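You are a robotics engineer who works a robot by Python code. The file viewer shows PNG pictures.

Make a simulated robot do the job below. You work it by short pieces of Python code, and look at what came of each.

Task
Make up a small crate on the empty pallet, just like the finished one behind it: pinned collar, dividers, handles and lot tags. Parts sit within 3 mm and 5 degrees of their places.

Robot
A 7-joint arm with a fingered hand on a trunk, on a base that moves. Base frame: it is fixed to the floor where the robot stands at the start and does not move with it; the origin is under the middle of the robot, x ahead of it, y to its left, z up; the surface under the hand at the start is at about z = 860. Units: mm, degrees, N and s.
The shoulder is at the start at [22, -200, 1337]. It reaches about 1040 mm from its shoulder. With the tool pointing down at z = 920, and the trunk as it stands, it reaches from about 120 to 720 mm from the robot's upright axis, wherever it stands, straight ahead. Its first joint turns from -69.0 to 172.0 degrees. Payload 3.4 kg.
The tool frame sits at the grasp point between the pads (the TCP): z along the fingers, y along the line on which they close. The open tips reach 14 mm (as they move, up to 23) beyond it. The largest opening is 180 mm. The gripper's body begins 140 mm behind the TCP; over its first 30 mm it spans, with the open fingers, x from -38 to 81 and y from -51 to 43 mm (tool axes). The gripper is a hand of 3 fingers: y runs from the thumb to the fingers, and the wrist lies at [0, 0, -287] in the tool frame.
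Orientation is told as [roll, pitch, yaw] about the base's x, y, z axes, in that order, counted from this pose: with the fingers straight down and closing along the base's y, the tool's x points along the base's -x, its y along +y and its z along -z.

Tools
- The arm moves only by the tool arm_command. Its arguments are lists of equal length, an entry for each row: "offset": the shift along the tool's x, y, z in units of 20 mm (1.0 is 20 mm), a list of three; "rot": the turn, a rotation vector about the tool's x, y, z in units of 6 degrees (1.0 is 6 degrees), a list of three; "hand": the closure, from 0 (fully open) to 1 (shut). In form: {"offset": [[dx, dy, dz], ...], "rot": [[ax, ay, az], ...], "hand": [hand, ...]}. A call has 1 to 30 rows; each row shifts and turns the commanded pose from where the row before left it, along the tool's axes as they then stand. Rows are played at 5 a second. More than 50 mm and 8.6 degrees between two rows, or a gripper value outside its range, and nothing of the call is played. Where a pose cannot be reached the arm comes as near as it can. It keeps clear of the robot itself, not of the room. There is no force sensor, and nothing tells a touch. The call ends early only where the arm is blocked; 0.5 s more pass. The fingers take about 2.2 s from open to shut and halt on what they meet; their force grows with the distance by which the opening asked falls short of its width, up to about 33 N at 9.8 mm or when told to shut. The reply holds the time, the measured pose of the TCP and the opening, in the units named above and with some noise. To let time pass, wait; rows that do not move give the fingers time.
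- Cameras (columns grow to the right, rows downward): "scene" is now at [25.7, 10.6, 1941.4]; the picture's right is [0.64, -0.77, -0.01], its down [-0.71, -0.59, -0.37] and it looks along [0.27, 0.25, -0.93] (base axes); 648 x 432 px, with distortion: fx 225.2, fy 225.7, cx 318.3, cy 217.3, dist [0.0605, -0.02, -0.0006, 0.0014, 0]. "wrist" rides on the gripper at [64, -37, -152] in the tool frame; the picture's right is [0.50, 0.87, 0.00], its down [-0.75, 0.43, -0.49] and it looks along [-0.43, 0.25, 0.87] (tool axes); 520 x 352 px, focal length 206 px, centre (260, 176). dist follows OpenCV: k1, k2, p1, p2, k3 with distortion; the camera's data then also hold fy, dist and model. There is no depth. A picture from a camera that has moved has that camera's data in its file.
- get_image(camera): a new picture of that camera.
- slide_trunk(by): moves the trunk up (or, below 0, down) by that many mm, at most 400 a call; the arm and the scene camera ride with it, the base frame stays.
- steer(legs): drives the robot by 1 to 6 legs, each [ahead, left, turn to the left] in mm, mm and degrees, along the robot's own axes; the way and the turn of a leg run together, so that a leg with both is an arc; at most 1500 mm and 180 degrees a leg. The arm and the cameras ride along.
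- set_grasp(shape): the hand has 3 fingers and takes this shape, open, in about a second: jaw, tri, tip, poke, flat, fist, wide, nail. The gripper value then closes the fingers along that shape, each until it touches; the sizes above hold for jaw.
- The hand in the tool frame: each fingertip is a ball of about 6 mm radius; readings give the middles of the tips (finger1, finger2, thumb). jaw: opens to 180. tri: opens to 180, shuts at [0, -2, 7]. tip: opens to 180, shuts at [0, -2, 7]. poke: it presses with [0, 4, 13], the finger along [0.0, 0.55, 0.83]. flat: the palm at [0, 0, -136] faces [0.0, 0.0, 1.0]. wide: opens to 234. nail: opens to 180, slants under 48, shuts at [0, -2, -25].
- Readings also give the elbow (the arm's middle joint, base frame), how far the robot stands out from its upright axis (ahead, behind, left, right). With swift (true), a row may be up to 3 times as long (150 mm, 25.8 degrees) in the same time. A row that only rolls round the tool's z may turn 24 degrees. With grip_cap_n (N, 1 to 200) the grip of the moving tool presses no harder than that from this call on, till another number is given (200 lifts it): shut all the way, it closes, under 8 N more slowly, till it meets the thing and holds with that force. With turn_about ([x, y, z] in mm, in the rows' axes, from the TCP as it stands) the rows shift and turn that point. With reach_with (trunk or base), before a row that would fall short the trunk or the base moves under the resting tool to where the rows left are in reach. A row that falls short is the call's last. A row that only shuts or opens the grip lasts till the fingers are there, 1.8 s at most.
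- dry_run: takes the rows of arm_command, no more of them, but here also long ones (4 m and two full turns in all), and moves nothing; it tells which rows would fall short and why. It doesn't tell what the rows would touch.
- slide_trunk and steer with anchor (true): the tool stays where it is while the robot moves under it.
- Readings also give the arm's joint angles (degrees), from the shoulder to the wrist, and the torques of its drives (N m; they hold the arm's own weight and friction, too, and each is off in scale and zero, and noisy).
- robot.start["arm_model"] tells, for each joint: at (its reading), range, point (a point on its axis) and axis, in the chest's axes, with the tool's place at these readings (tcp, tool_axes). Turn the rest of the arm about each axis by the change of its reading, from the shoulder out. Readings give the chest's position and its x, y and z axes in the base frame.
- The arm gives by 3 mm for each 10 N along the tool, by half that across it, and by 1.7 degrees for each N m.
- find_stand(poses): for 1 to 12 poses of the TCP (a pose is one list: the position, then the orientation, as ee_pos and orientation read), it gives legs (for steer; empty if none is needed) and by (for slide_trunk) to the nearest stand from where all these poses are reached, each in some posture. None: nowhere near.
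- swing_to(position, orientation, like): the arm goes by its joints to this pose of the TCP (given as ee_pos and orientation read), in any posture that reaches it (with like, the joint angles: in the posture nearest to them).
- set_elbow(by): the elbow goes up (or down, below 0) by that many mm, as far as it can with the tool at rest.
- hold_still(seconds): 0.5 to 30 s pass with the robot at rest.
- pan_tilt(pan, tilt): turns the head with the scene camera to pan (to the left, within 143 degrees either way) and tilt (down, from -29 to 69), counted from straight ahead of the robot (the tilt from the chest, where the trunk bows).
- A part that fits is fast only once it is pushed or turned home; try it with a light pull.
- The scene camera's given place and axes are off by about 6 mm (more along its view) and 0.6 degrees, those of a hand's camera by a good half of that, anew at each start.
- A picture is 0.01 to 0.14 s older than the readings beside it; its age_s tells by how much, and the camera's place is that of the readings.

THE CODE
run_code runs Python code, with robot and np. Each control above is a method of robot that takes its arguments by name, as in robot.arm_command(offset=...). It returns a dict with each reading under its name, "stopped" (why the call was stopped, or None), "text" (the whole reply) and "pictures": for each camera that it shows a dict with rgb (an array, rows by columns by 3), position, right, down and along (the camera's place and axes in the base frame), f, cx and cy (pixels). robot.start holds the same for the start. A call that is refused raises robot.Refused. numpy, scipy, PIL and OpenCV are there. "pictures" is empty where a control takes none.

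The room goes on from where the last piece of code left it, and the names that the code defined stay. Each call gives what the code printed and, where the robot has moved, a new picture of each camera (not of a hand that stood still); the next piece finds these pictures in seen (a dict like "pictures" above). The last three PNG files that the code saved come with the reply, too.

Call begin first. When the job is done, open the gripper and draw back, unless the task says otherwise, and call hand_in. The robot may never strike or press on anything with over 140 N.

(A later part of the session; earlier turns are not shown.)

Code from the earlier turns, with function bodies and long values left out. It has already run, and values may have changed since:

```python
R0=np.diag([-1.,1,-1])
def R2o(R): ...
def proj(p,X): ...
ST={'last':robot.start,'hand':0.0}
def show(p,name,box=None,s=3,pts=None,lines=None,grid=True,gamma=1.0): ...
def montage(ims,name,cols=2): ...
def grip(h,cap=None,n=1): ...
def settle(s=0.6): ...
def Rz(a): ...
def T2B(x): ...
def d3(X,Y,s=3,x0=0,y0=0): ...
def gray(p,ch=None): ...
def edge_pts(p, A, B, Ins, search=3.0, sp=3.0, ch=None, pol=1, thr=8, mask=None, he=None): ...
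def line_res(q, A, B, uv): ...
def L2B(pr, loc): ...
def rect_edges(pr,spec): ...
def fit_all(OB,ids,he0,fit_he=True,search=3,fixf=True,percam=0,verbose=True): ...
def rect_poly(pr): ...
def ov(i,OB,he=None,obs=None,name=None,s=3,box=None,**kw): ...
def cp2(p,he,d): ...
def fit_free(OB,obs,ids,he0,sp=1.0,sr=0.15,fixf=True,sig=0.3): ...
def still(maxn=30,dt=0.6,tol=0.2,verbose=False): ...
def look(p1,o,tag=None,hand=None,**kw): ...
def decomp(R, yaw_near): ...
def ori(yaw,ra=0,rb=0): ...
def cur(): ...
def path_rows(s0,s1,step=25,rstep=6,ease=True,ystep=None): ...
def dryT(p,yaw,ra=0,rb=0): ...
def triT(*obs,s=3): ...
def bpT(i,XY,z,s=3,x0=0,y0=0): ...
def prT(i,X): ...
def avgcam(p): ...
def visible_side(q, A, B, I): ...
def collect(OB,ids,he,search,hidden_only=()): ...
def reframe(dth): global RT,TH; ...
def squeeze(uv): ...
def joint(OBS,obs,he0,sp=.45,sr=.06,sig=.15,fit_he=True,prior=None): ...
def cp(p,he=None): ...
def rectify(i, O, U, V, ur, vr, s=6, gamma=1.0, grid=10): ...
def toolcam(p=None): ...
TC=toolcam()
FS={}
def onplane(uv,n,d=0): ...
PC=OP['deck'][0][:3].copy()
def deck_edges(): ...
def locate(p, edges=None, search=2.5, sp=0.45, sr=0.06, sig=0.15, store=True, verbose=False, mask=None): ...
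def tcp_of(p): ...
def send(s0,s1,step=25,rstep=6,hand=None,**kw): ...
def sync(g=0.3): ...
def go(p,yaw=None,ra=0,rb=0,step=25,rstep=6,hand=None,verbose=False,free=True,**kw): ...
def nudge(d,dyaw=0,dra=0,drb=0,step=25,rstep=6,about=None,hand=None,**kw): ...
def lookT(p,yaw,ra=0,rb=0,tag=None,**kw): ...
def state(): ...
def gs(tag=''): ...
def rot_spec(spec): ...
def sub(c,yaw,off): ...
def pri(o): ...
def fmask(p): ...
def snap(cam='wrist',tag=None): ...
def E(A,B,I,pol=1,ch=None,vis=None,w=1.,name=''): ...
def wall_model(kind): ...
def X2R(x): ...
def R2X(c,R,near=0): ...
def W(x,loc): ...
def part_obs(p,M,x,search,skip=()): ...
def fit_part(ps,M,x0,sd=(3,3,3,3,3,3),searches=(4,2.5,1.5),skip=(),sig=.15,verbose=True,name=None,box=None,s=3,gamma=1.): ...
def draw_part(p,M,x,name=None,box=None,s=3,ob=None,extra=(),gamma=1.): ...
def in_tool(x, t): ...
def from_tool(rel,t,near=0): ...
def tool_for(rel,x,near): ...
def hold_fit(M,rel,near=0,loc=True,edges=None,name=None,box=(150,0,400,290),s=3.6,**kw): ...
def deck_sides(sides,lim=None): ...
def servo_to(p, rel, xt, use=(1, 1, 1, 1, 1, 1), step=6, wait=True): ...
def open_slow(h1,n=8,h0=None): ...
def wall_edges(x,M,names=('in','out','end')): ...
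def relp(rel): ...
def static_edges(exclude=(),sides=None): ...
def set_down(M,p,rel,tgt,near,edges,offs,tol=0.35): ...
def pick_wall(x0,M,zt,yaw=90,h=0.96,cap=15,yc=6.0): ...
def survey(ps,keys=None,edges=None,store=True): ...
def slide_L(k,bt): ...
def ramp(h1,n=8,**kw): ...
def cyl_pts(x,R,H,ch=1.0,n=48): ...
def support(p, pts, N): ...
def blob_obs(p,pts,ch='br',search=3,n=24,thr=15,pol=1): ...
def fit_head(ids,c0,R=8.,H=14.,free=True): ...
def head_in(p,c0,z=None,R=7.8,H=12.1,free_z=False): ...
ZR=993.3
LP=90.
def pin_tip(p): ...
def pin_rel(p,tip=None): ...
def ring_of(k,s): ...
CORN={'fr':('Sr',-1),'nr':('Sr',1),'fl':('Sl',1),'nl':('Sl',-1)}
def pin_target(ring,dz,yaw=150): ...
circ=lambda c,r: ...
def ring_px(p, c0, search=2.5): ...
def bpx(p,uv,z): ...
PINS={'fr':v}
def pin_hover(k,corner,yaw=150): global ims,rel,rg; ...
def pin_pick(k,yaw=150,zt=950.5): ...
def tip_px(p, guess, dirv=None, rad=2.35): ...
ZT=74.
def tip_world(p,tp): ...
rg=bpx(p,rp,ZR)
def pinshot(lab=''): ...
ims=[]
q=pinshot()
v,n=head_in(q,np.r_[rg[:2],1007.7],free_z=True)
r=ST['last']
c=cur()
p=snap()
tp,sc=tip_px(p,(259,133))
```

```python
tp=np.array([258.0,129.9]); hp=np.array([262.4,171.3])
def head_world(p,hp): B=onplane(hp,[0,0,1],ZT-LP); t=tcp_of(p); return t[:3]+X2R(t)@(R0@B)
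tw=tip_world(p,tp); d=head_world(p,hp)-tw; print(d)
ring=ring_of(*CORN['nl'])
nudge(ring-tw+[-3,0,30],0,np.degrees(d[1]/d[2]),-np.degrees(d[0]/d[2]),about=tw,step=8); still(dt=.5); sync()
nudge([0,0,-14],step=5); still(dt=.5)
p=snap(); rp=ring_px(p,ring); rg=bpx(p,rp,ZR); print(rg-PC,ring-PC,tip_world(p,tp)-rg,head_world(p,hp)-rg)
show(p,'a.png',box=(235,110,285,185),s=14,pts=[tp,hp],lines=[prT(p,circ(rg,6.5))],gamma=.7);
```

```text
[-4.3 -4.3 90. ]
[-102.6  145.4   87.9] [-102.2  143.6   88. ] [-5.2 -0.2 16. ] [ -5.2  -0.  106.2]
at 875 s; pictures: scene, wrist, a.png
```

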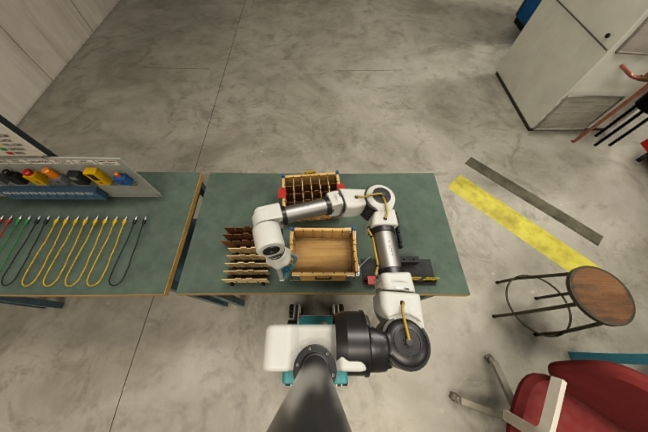

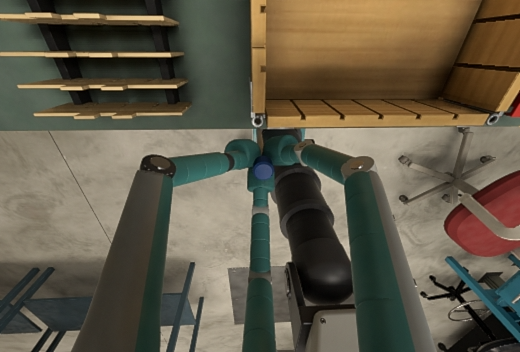

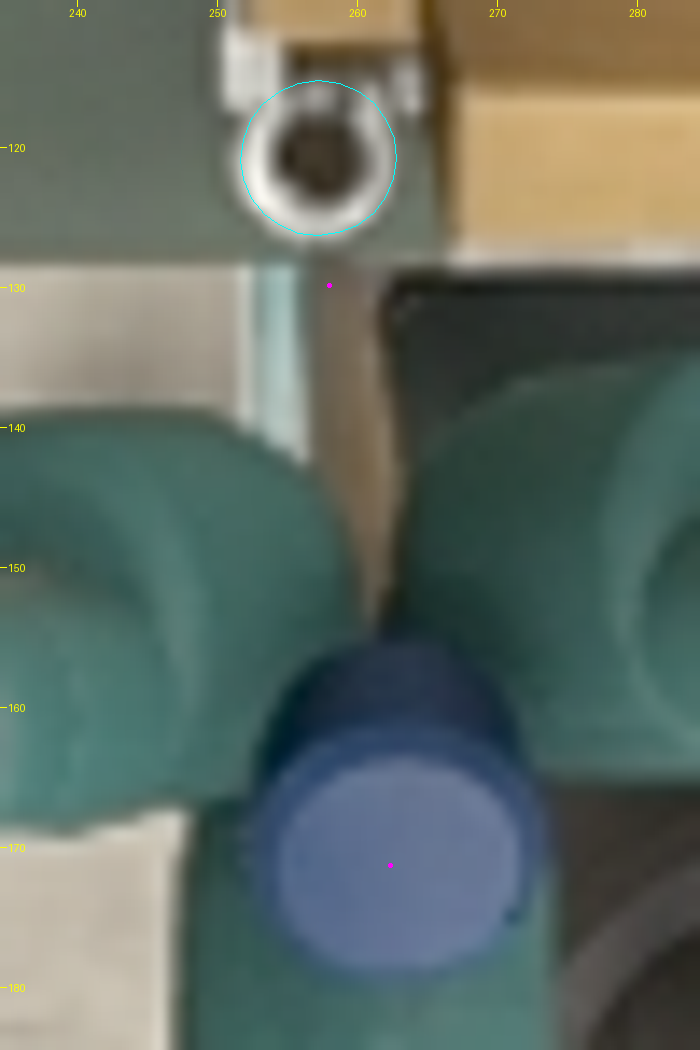

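```python
print(bpx(p,(266.6,121.7),995.3)-rg)
tp=np.array([258.6,129.9]); e=tip_world(p,tp)-rg; print(e)
ims=[]
nudge([-e[0],-e[1],-8],step=3); q=pinshot()
nudge([0,0,-7],step=2); q=pinshot()
nudge([0,0,-7],step=2); q=pinshot()
montage(ims,'a.png',5)
```

```text
[ -0.4 -10.7   2. ]
[-5.2 -0.9 16. ]
 tcp-ring [-2.6  1.4 82. ] [[8.3, 4.9, 5.9], [-5.1, 4.0, 6.8], [-0.3, -6.3, 6.1]] [26.29, 0.09, 6.91, 1.55, 0.7, 0.08, -0.02]
 tcp-ring [-1.3  2.4 73.8] [[7.6, 3.8, 5.9], [-4.7, 2.8, 6.1], [0.6, -5.7, 6.7]] [26.21, 0.34, 6.87, 1.72, 0.73, 0.05, 0.05]
 tcp-ring [-0.8  1.5 67.6] [[7.6, 3.8, 5.9], [-4.7, 2.8, 6.1], [0.6, -5.7, 6.7]] [26.49, 0.19, 7.05, 1.95, 0.69, 0.06, 0.03]
at 882 s; pictures: scene, wrist, a.png
```

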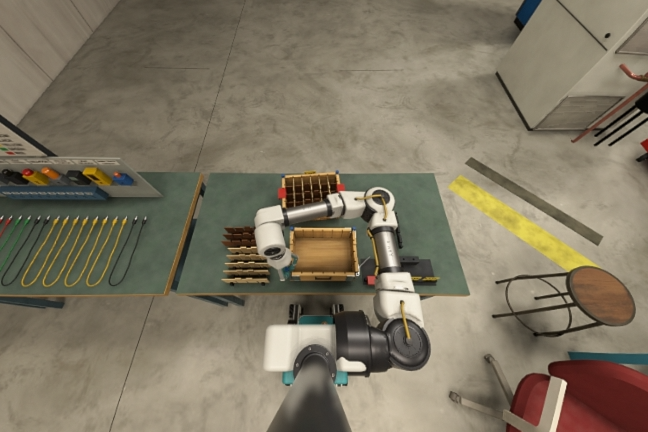

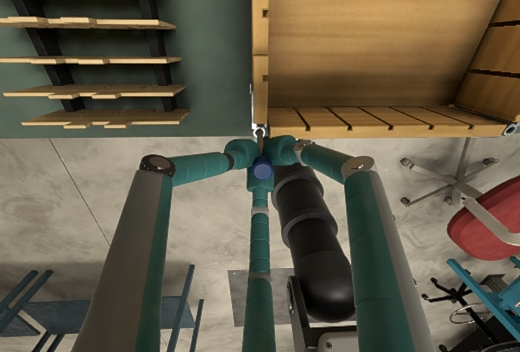

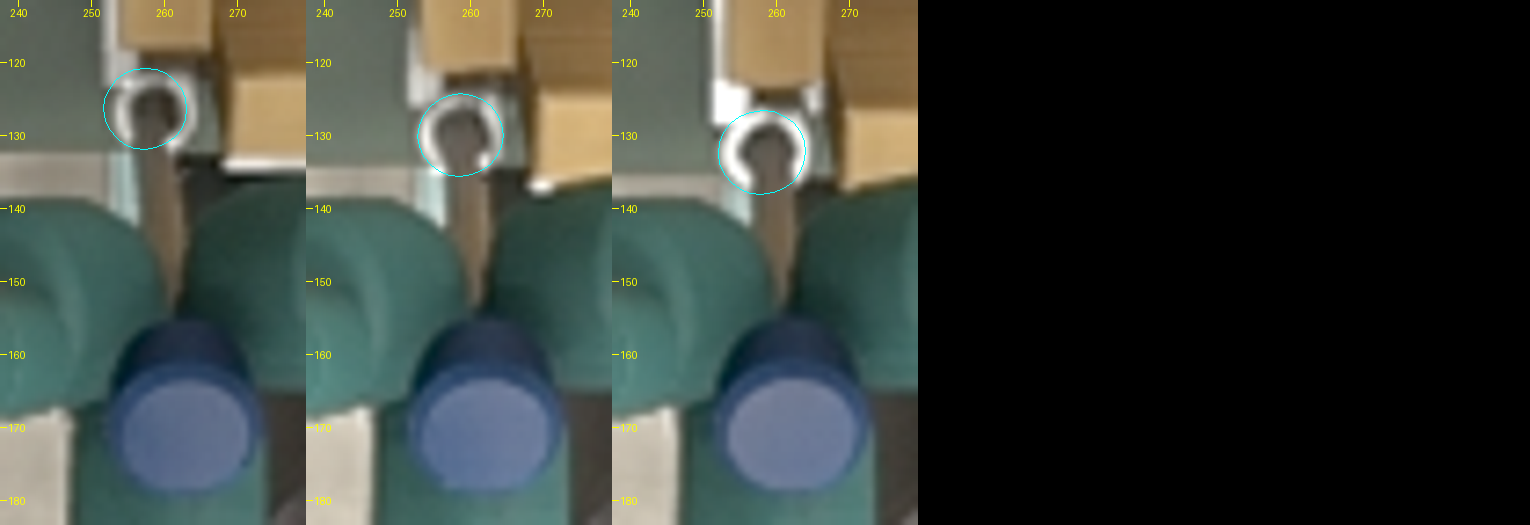

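```python
ims=[]
print(head_world(q,(262.2,171))-rg)
nudge([0,-.3,-22],step=3); q=pinshot()
nudge([0,0,-12],step=2); q=pinshot()
nudge([0,0,-11],step=2); q=pinshot()
grip(0.8,n=2); settle(.8); q=pinshot()
c=ST['cmd']; nudge([0,0,20],0,-c[4],-c[5],step=5); q=pinshot()
v,n=head_in(q,np.r_[rg[:2],1007.7],free_z=True); print(v-PC,v[2],n); PINS['nl']=v
montage(ims,'a.png',5)
```

```text
[ 0.9  0.1 83.7]
 tcp-ring [-1.2  0.8 45.4] [[7.6, 3.8, 5.9], [-4.7, 4.0, 7.0], [0.6, -5.7, 6.7]] [25.9, 0.01, 6.9, 2.36, 0.7, 0.02, 0.03]
 tcp-ring [-1.3  0.8 33.6] [[7.6, 3.8, 5.9], [-4.7, 4.0, 7.0], [0.6, -5.7, 6.7]] [25.82, -0.76, 7.0, 2.38, 0.71, 0.08, -0.02]
 tcp-ring [-0.6  1.7 22.9] [[7.2, 4.5, 6.8], [-4.7, 4.0, 7.0], [0.6, -5.7, 6.7]] [26.68, 0.05, 7.17, 2.56, 0.67, 0.05, 0.01]
 tcp-ring [-0.6  1.7 23. ] [[21.1, 12.8, 7.3], [-21.7, 12.1, 7.1], [-0.1, -23.8, 7.4]] [26.04, -0.52, 6.99, 2.11, 0.69, 0.03, 0.04]
 tcp-ring [-1.1  0.5 41.3] [[21.1, 12.8, 7.3], [-21.7, 12.1, 7.1], [-0.1, -23.8, 7.4]] [25.83, -0.72, 6.76, 2.59, 0.62, 0.04, 0.06]
[-98.6 145.3 102.4] 1007.7725287065516 5
at 896 s; pictures: scene, wrist, a.png
```

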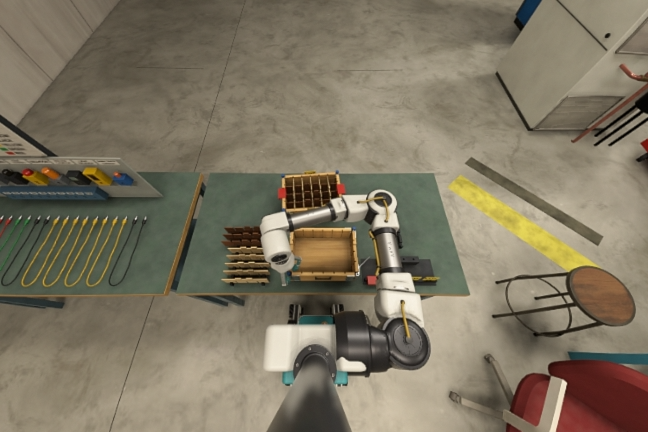

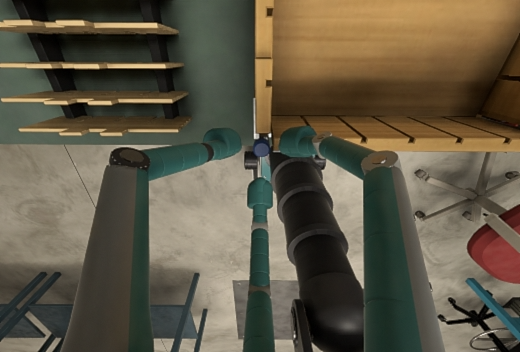

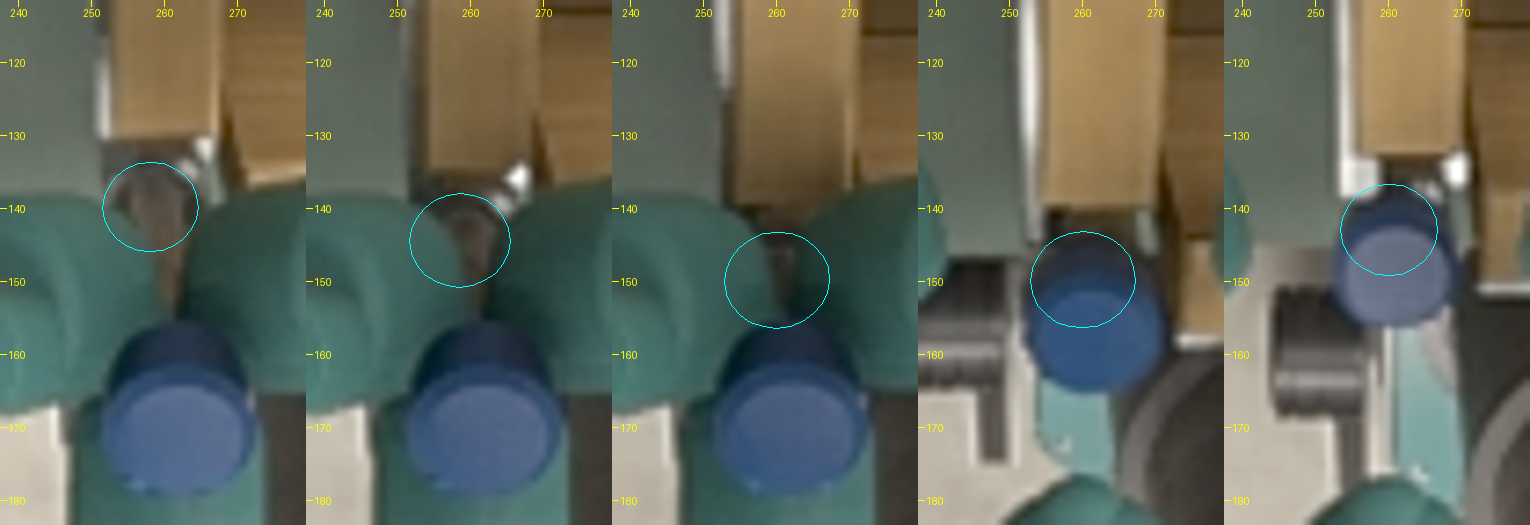

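```python
c=cur(); go([c[0]+30,c[1],1085],150)
go([370,120,1095],150)
fp=FS['nail',0.85]
L=[]
for z in (-120,-100,-80,-60,-40,-25):
    L.append(proj(TC,[[0,-r,z] for r in (0,130)]))
for r in (20,40,60,80,100):
    L.append(proj(TC,[[0,-r,z] for z in (-120,-15)]))
show(fp,'a.png',lines=L)
print([ (r,z,proj(TC,[[0,-r,z]])[0].round().tolist()) for r in (20,60,100) for z in (-25,-60,-100)])
```

```text
[(20, -25, [234.0, 165.0]), (20, -60, [226.0, 195.0]), (20, -100, [210.0, 258.0]), (60, -25, [177.0, 137.0]), (60, -60, [152.0, 161.0]), (60, -100, [94.0, 215.0]), (100, -25, [111.0, 104.0]), (100, -60, [61.0, 119.0]), (100, -100, [-65.0, 157.0])]
at 902 s; pictures: scene, wrist, a.png
```

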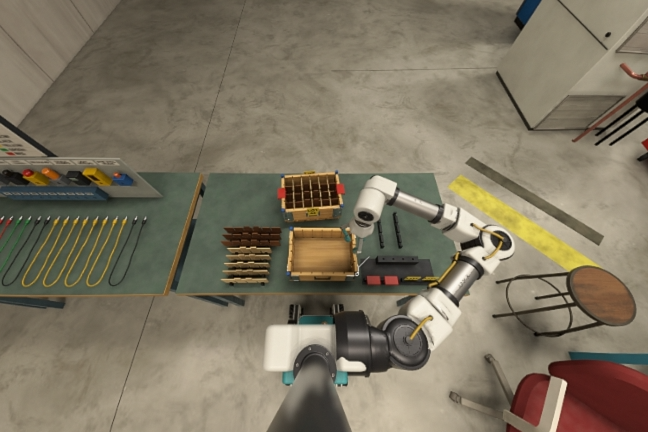

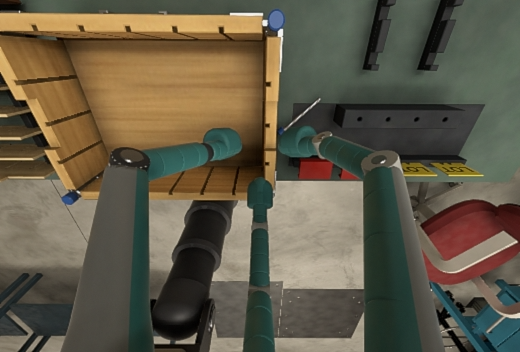

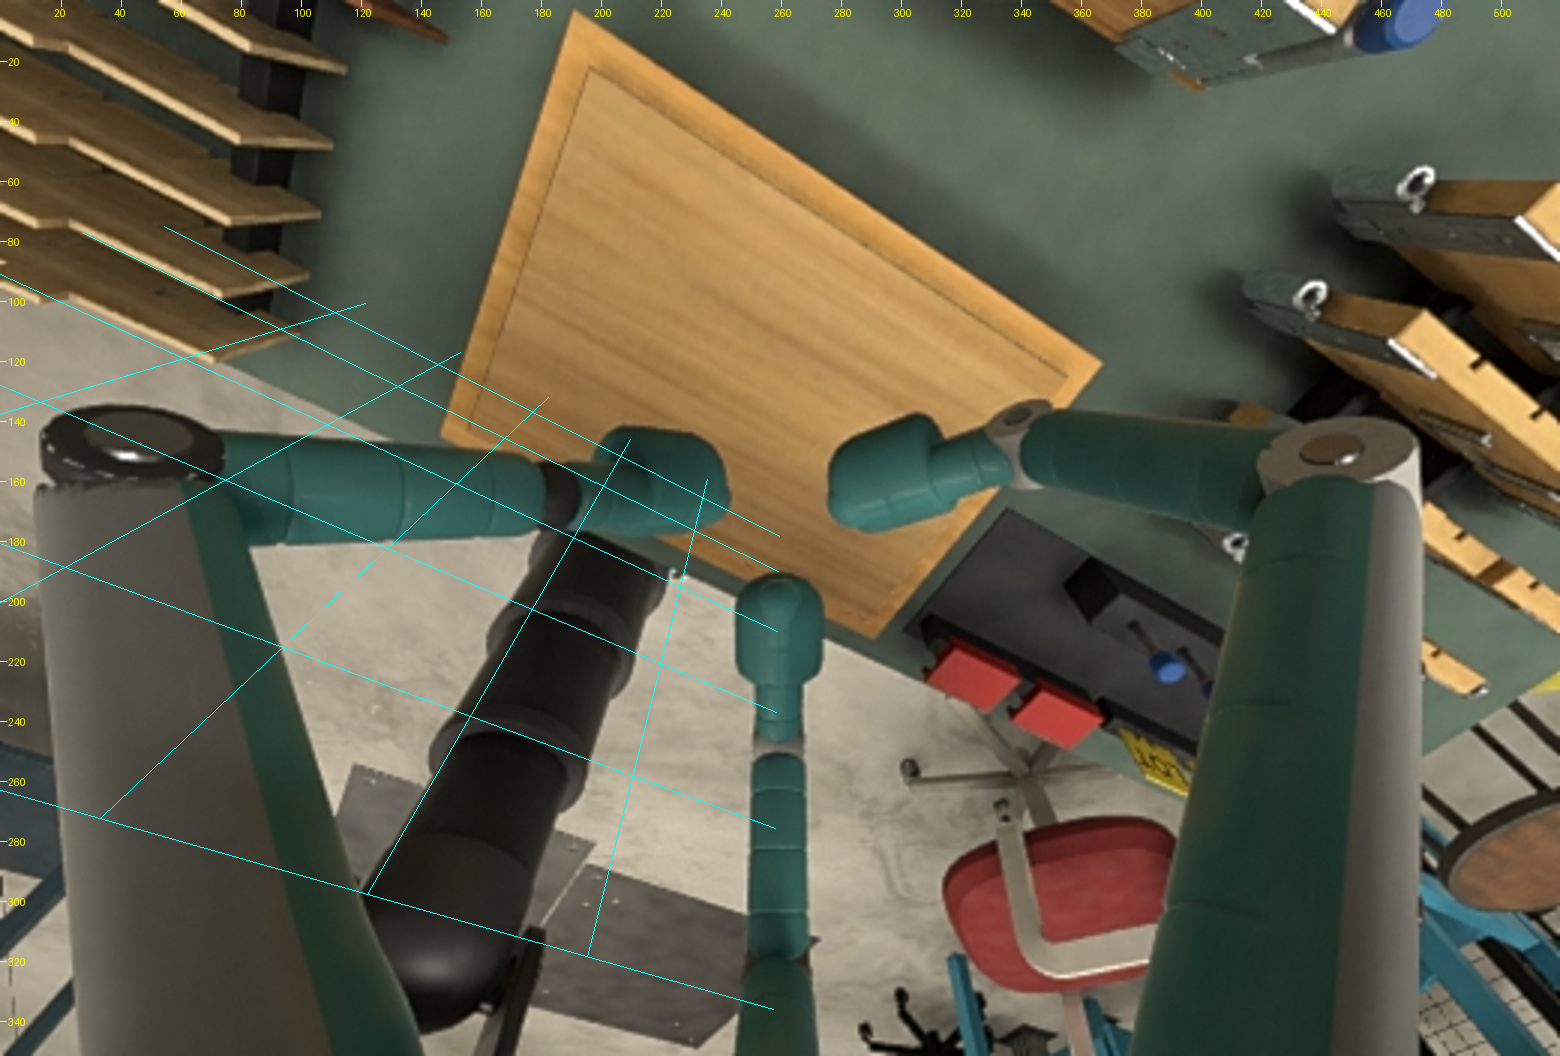

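```python
go([370,30,1060],124,hand=0.86,verbose=True)
print(dryT([300,40,1100],90,45,0)); print(dryT([265,100,1070],90,90,0)); print(dryT([265,100,1008],90,90,0))
for tp_ in ([265,100,1070],[265,100,1008]):
    print(robot.find_stand(poses=[list(T2B(tp_))+list(R2o(ori(90,90,0)))])['text'])
p=lookT([357,40,940],124,tag='lying pin',step=15)
show(p,'a.png',box=(180,40,340,220),s=6,gamma=.7,pts=prT(p,[[322.8,80,868],[382,16,865]]));
```

```text
t 904.8 [ 370.9   29.  1061.4  124.2    0.2    0.1] off [ 0.9 -1.   1.4  0.2  0.2  0.1] j [84, 70, -79, 123, -90, 95, 19]
every row is in reach
every row is in reach
every row is in reach
solution.py:74: UserWarning: Gimbal lock detected. Setting third angle to zero since it is not possible to uniquely determine all angles.
legs: []
by: 0.0
legs: []
by: 0.0
240 lying pin t 908.0 [357.2  37.8 940.8 123.7   0.1  -0.2] j [72, 68, -86, 124, -104, 83, 22]
at 908 s; pictures: scene, wrist, a.png
```

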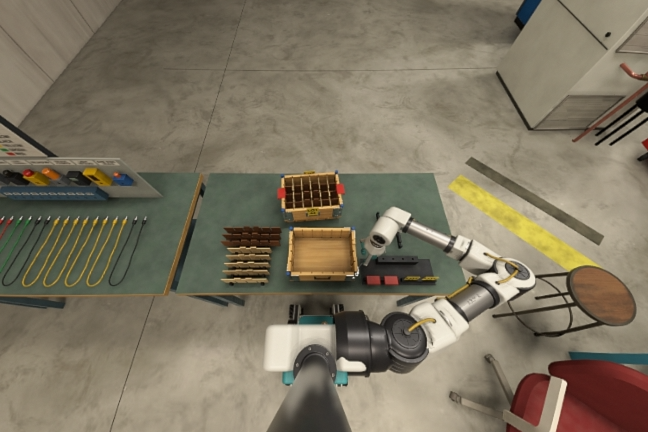

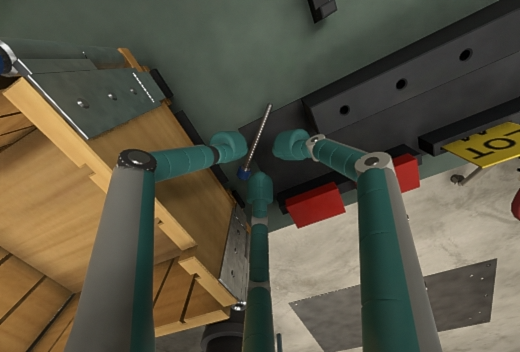

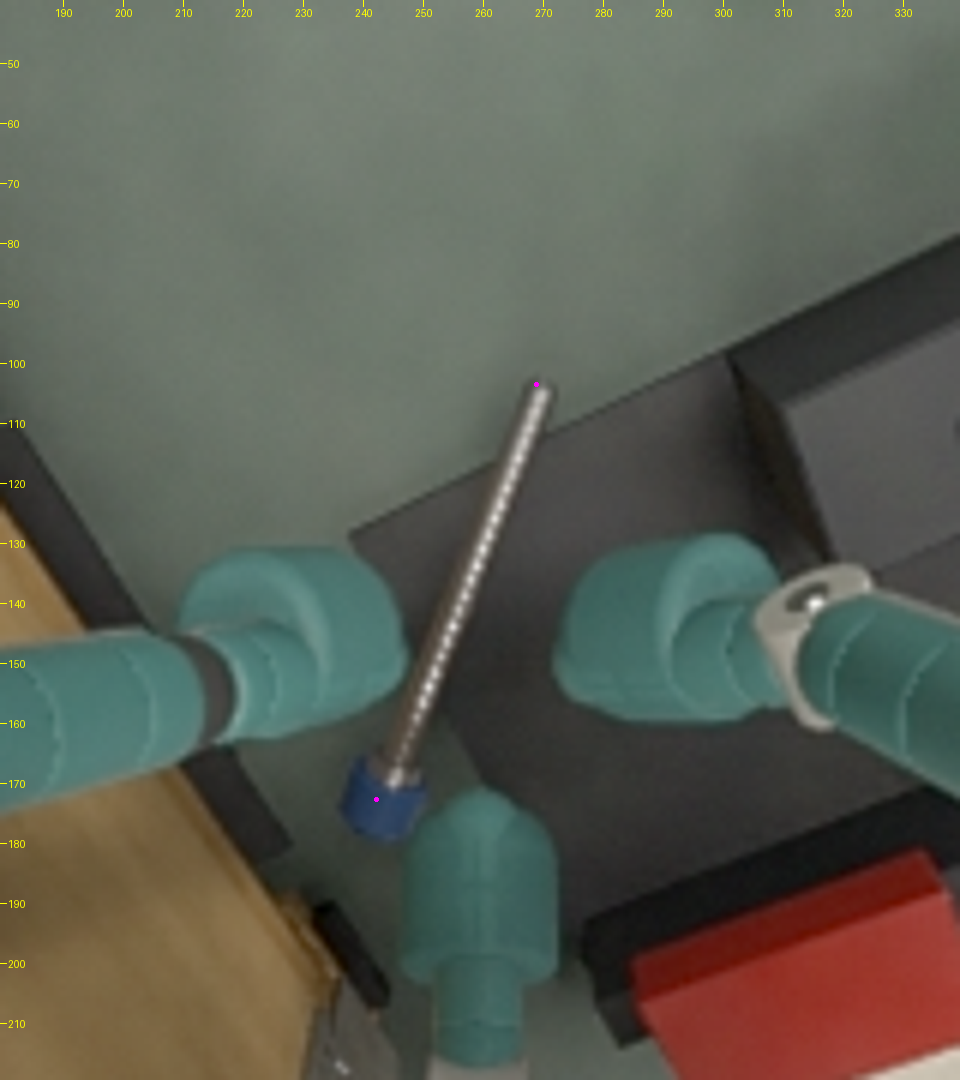

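```python
import inspect
print(state())
```

```text
t 908.0 tcp [357.2  37.8 940.8 123.7   0.1  -0.2] cmd [357.1  39.4 940.2 123.9   0.   -0. ] w 26.1 tips [[16.2, 9.6, 6.6], [-15.5, 10.0, 7.0], [0.0, -18.5, 6.3]] tq [19.3, 4.48, 6.24, 3.96, 0.59, -0.01, 0.01]
None
at 908 s; pictures: none, as the robot has not moved
```

```python
p=snap('wrist'); print(p['id'],tcp_of(p))
hd=np.array([323.3,79,868]); tp=np.array([382,15.5,865])
show(p,'a.png',s=3,pts=list(prT(p,[hd,tp])),gamma=0.8)
q=snap('scene'); show(q,'b.png',s=2.4)
print(ST['last']['text'])
```

```text
241 [357.2  38.7 940.7 123.7   0.1  -0.2]
t: 908.0
ee_pos: [351.0, 76.2, 940.8]
orientation: [-0.2, 0.0, 129.9]
grip_width: 26.1
shape: jaw
fingertips: [[16.2, 9.6, 6.6], [-15.5, 10.0, 7.0], [0.0, -18.5, 6.3]]
joint angles: [71.6, 68.4, -86.0, 123.5, -103.5, 82.6, 22.0]
joint torques: [19.3, 4.48, 6.24, 3.96, 0.59, -0.01, 0.01]
elbow: [213.8, -242.7, 1283.0]
trunk travel left (down, up): [-440.0, 103.0]
robot x, y, heading: [-26.5, 280.2, 6.1]
stands out: [462.0, 284.0, 263.0, 627.0]
chest position: [-25.5, 274.2, 1335.9]
chest axes: [[0.9941, 0.1081, -0.0078], [-0.1081, 0.9941, 0.0051], [0.0083, -0.0042, 1.0]]
head pan, tilt: [0.0, 61.9]
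at 908 s; pictures: a.png, b.png
```

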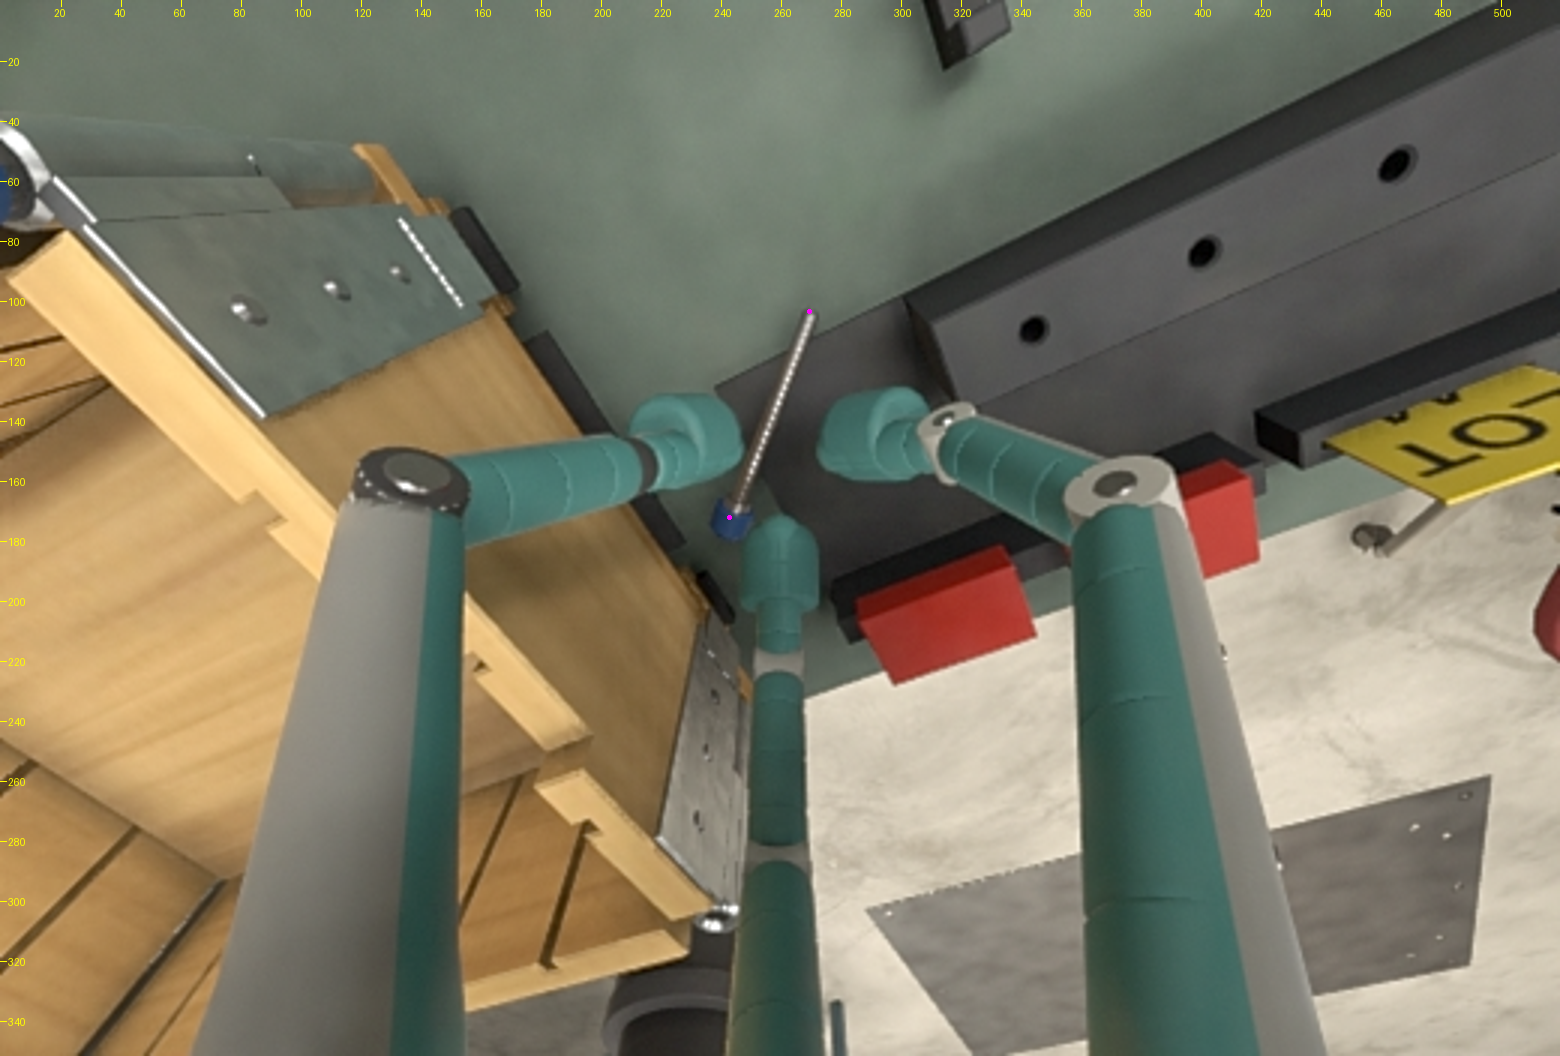

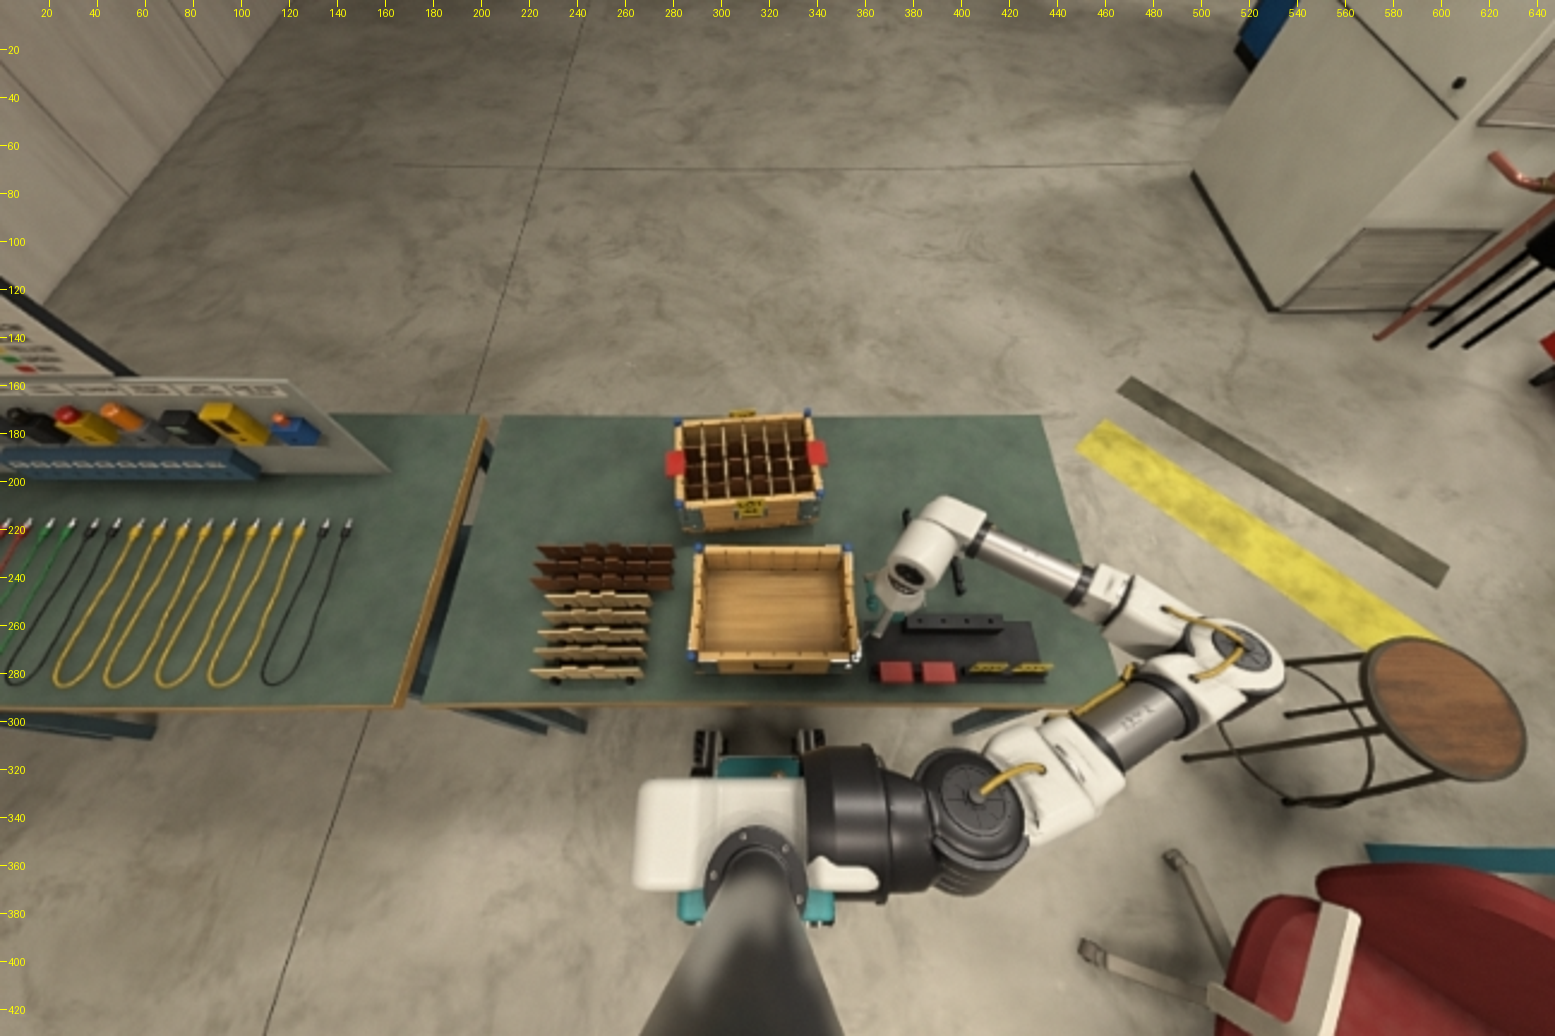

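```python
ps=np.radians(126); tx=np.array([-np.cos(ps),-np.sin(ps),0]); ty=np.array([-np.sin(ps),np.cos(ps),0])
mid=hd+(tp-hd)*0.51
tgt=mid+1.5*ty; tgt[2]=890
print(mid,tgt)
go(tgt,126,step=12,verbose=True)
p=snap('wrist'); print(p['id'],tcp_of(p))
show(p,'a.png',s=3,pts=list(prT(p,[hd,tp,mid])),gamma=0.8)
show(p,'b.png',box=(200,80,330,230),s=8,pts=list(prT(p,[hd,tp,mid])),gamma=0.7)
```

```text
[353.2  46.6 866.5] [352.   45.7 890. ]
t 911.0 [351.   45.7 890.5 125.7  -0.    0.2] off [-1.  -0.1  0.5 -0.3 -0.   0.2] j [67, 66, -88, 121, -109, 78, 21]
243 [350.7  45.1 890.6 125.6  -0.1   0.2]
at 911 s; pictures: scene, wrist, a.png, b.png
```

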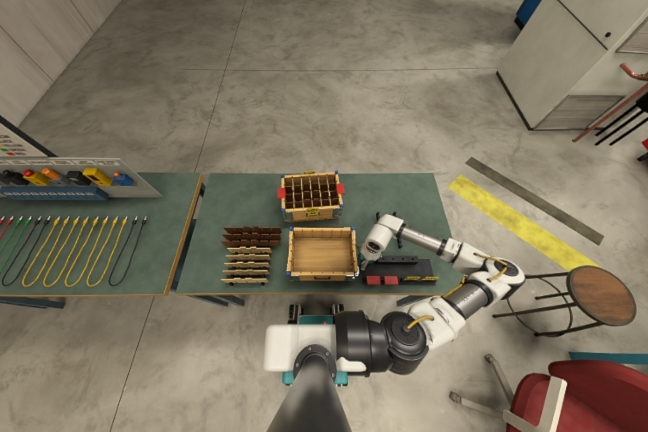

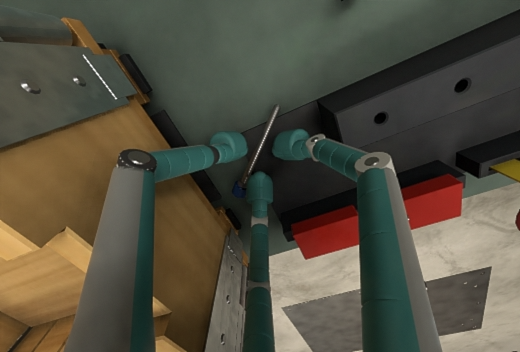

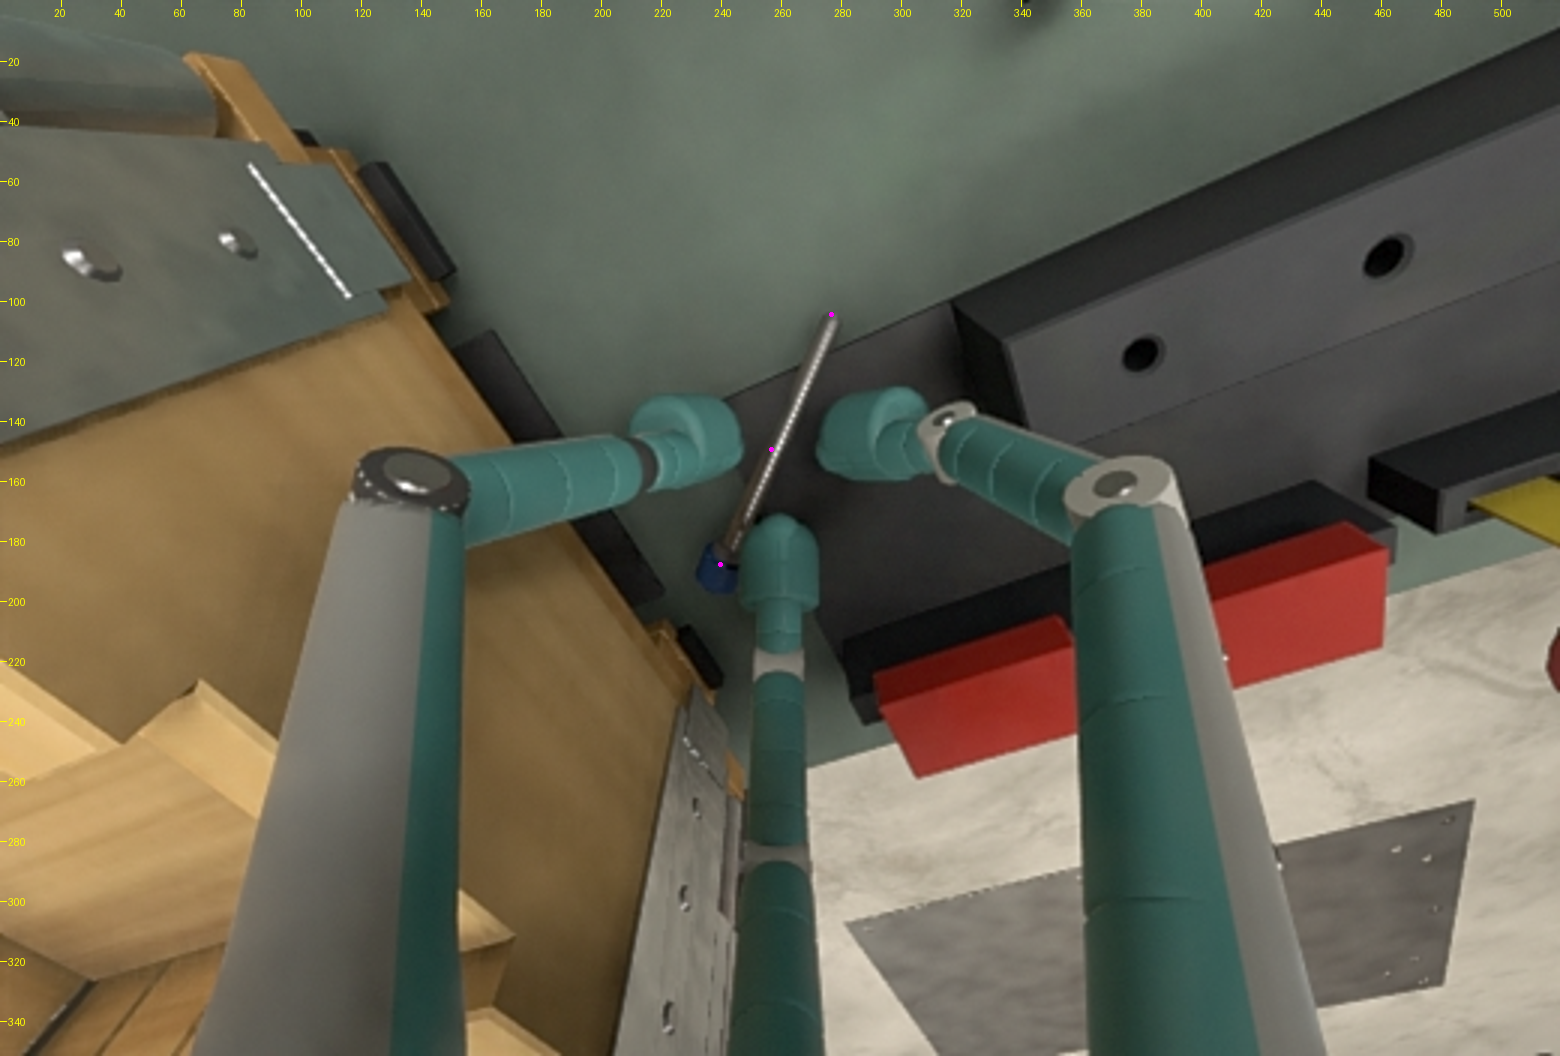

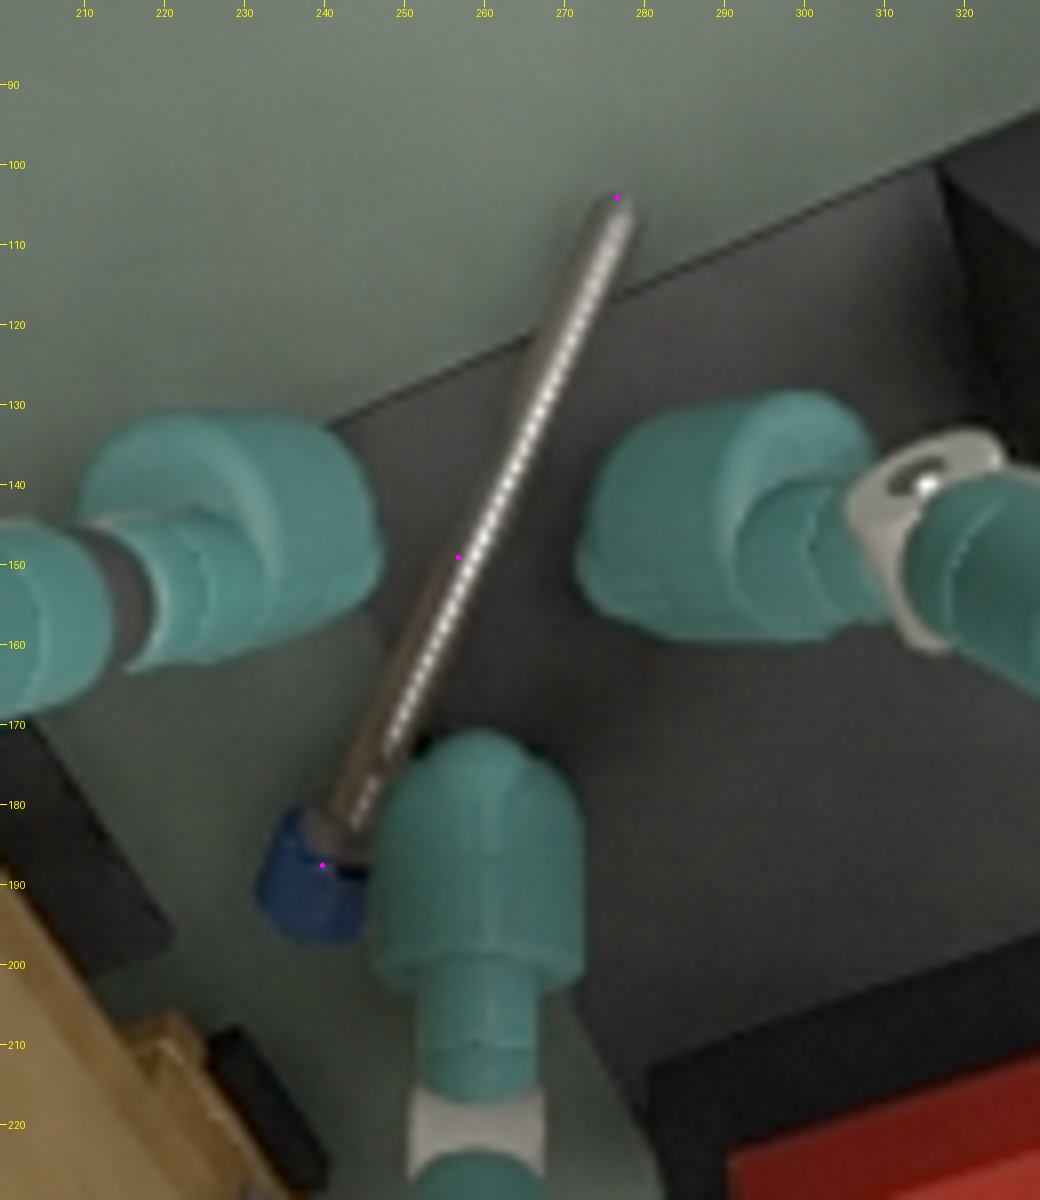

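```python
nudge([0.6,0,-10],step=5); still(); state()
for k in range(5):
    nudge([0,0,-1.0],step=5); settle(0.5); state()
```

```text
t 913.5 tcp [351.6  45.3 879.9 125.7  -0.    0.2] cmd [352.3  45.7 880.1 125.9  -0.    0.1] w 26.1 tips [[16.2, 9.6, 6.6], [-15.5, 10.0, 7.0], [0.0, -18.5, 6.3]] tq [19.6, 5.36, 5.83, 5.14, 0.58, 0.01, -0.02]
t 914.4 tcp [352.8  45.5 878.9 125.7  -0.    0.2] cmd [352.3  45.7 879.1 125.9  -0.    0.1] w 26.1 tips [[16.2, 9.6, 6.6], [-15.5, 10.0, 7.0], [0.0, -18.5, 6.3]] tq [19.0, 4.43, 6.1, 5.32, 0.61, 0.08, 0.01]
t 915.5 tcp [351.8  45.6 877.5 125.7  -0.    0.2] cmd [352.3  45.7 878.1 125.9  -0.    0.1] w 26.1 tips [[16.2, 9.6, 6.6], [-15.5, 10.0, 7.0], [0.0, -18.5, 6.3]] tq [19.12, 5.24, 6.16, 5.07, 0.52, -0.04, 0.05]
t 916.8 tcp [351.8  46.7 878.4 125.7  -0.    0.2] cmd [352.3  45.7 877.1 125.9  -0.    0.1] w 25.6 tips [[16.1, 9.0, 7.2], [-16.2, 10.1, 6.8], [0.0, -18.5, 6.3]] tq [18.77, 4.12, 5.54, 4.69, 0.33, -0.2, 0.01]
t 917.6 tcp [352.1  46.6 878.4 125.7  -0.1   0.3] cmd [352.3  45.7 876.1 125.9  -0.    0.1] w 25.6 tips [[17.2, 9.7, 6.4], [-16.2, 10.1, 6.8], [0.0, -18.5, 6.3]] tq [18.17, 4.28, 5.29, 3.64, -0.18, -0.57, 0.0]
t 918.6 tcp [352.2  46.6 878.  125.7  -0.    0.2] cmd [352.3  45.7 875.1 125.9  -0.    0.1] w 26.5 tips [[15.8, 9.1, 6.7], [-16.7, 9.3, 7.1], [0.0, -18.5, 6.3]] tq [17.05, 4.54, 4.72, 4.74, 0.01, -0.28, 0.06]
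at 919 s; pictures: scene, wrist
```

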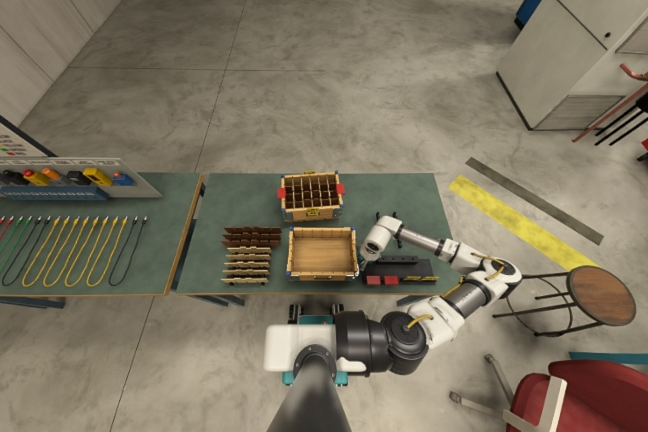

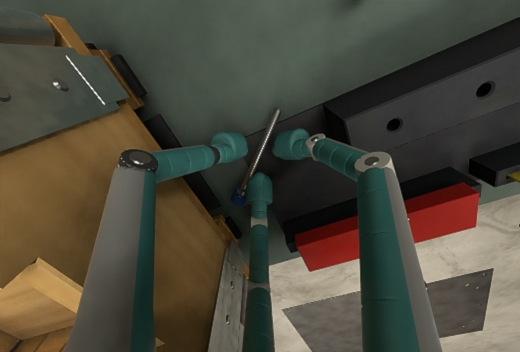

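```python
nudge([0,0,2.4],step=5); settle(0.5); state()
ramp(1.0,n=6,grip_cap_n=6); settle(1.0); state()
p1=snap('wrist')
nudge([0,0,8],step=2.5); settle(0.6); state()
p2=snap('wrist')
montage([show(p1,None,box=(200,80,330,230),s=5.5,gamma=0.7),show(p2,None,box=(200,80,330,230),s=5.5,gamma=0.7)],'a.png',2)
```

```text
t 919.8 tcp [353.2  46.5 879.2 125.7  -0.    0.2] cmd [352.3  45.7 877.5 125.9  -0.    0.1] w 24.0 tips [[17.6, 8.9, 8.7], [-17.2, 8.6, 7.6], [-0.3, -19.3, 7.2]] tq [18.24, 5.7, 5.33, 4.13, 0.07, 0.18, 0.06]
t 922.4 tcp [352.9  46.3 877.4 125.7   0.    0.1] cmd [352.3  45.7 877.5 125.9  -0.    0.1] w 10.2 tips [[5.1, 3.2, 5.2], [-5.6, 3.4, 4.9], [-0.8, -9.3, 5.9]] tq [17.9, 5.32, 5.6, 4.55, 0.4, 0.12, 0.06]
t 924.9 tcp [353.9  45.3 885.7 125.7  -0.    0.2] cmd [352.3  45.7 885.5 125.9  -0.    0.1] w 0.0 tips [[4.9, 2.1, 6.9], [-4.0, 2.9, 7.5], [0.2, -5.1, 6.7]] tq [19.39, 4.65, 6.22, 4.97, 0.61, -0.07, 0.06]
at 925 s; pictures: scene, wrist, a.png
```

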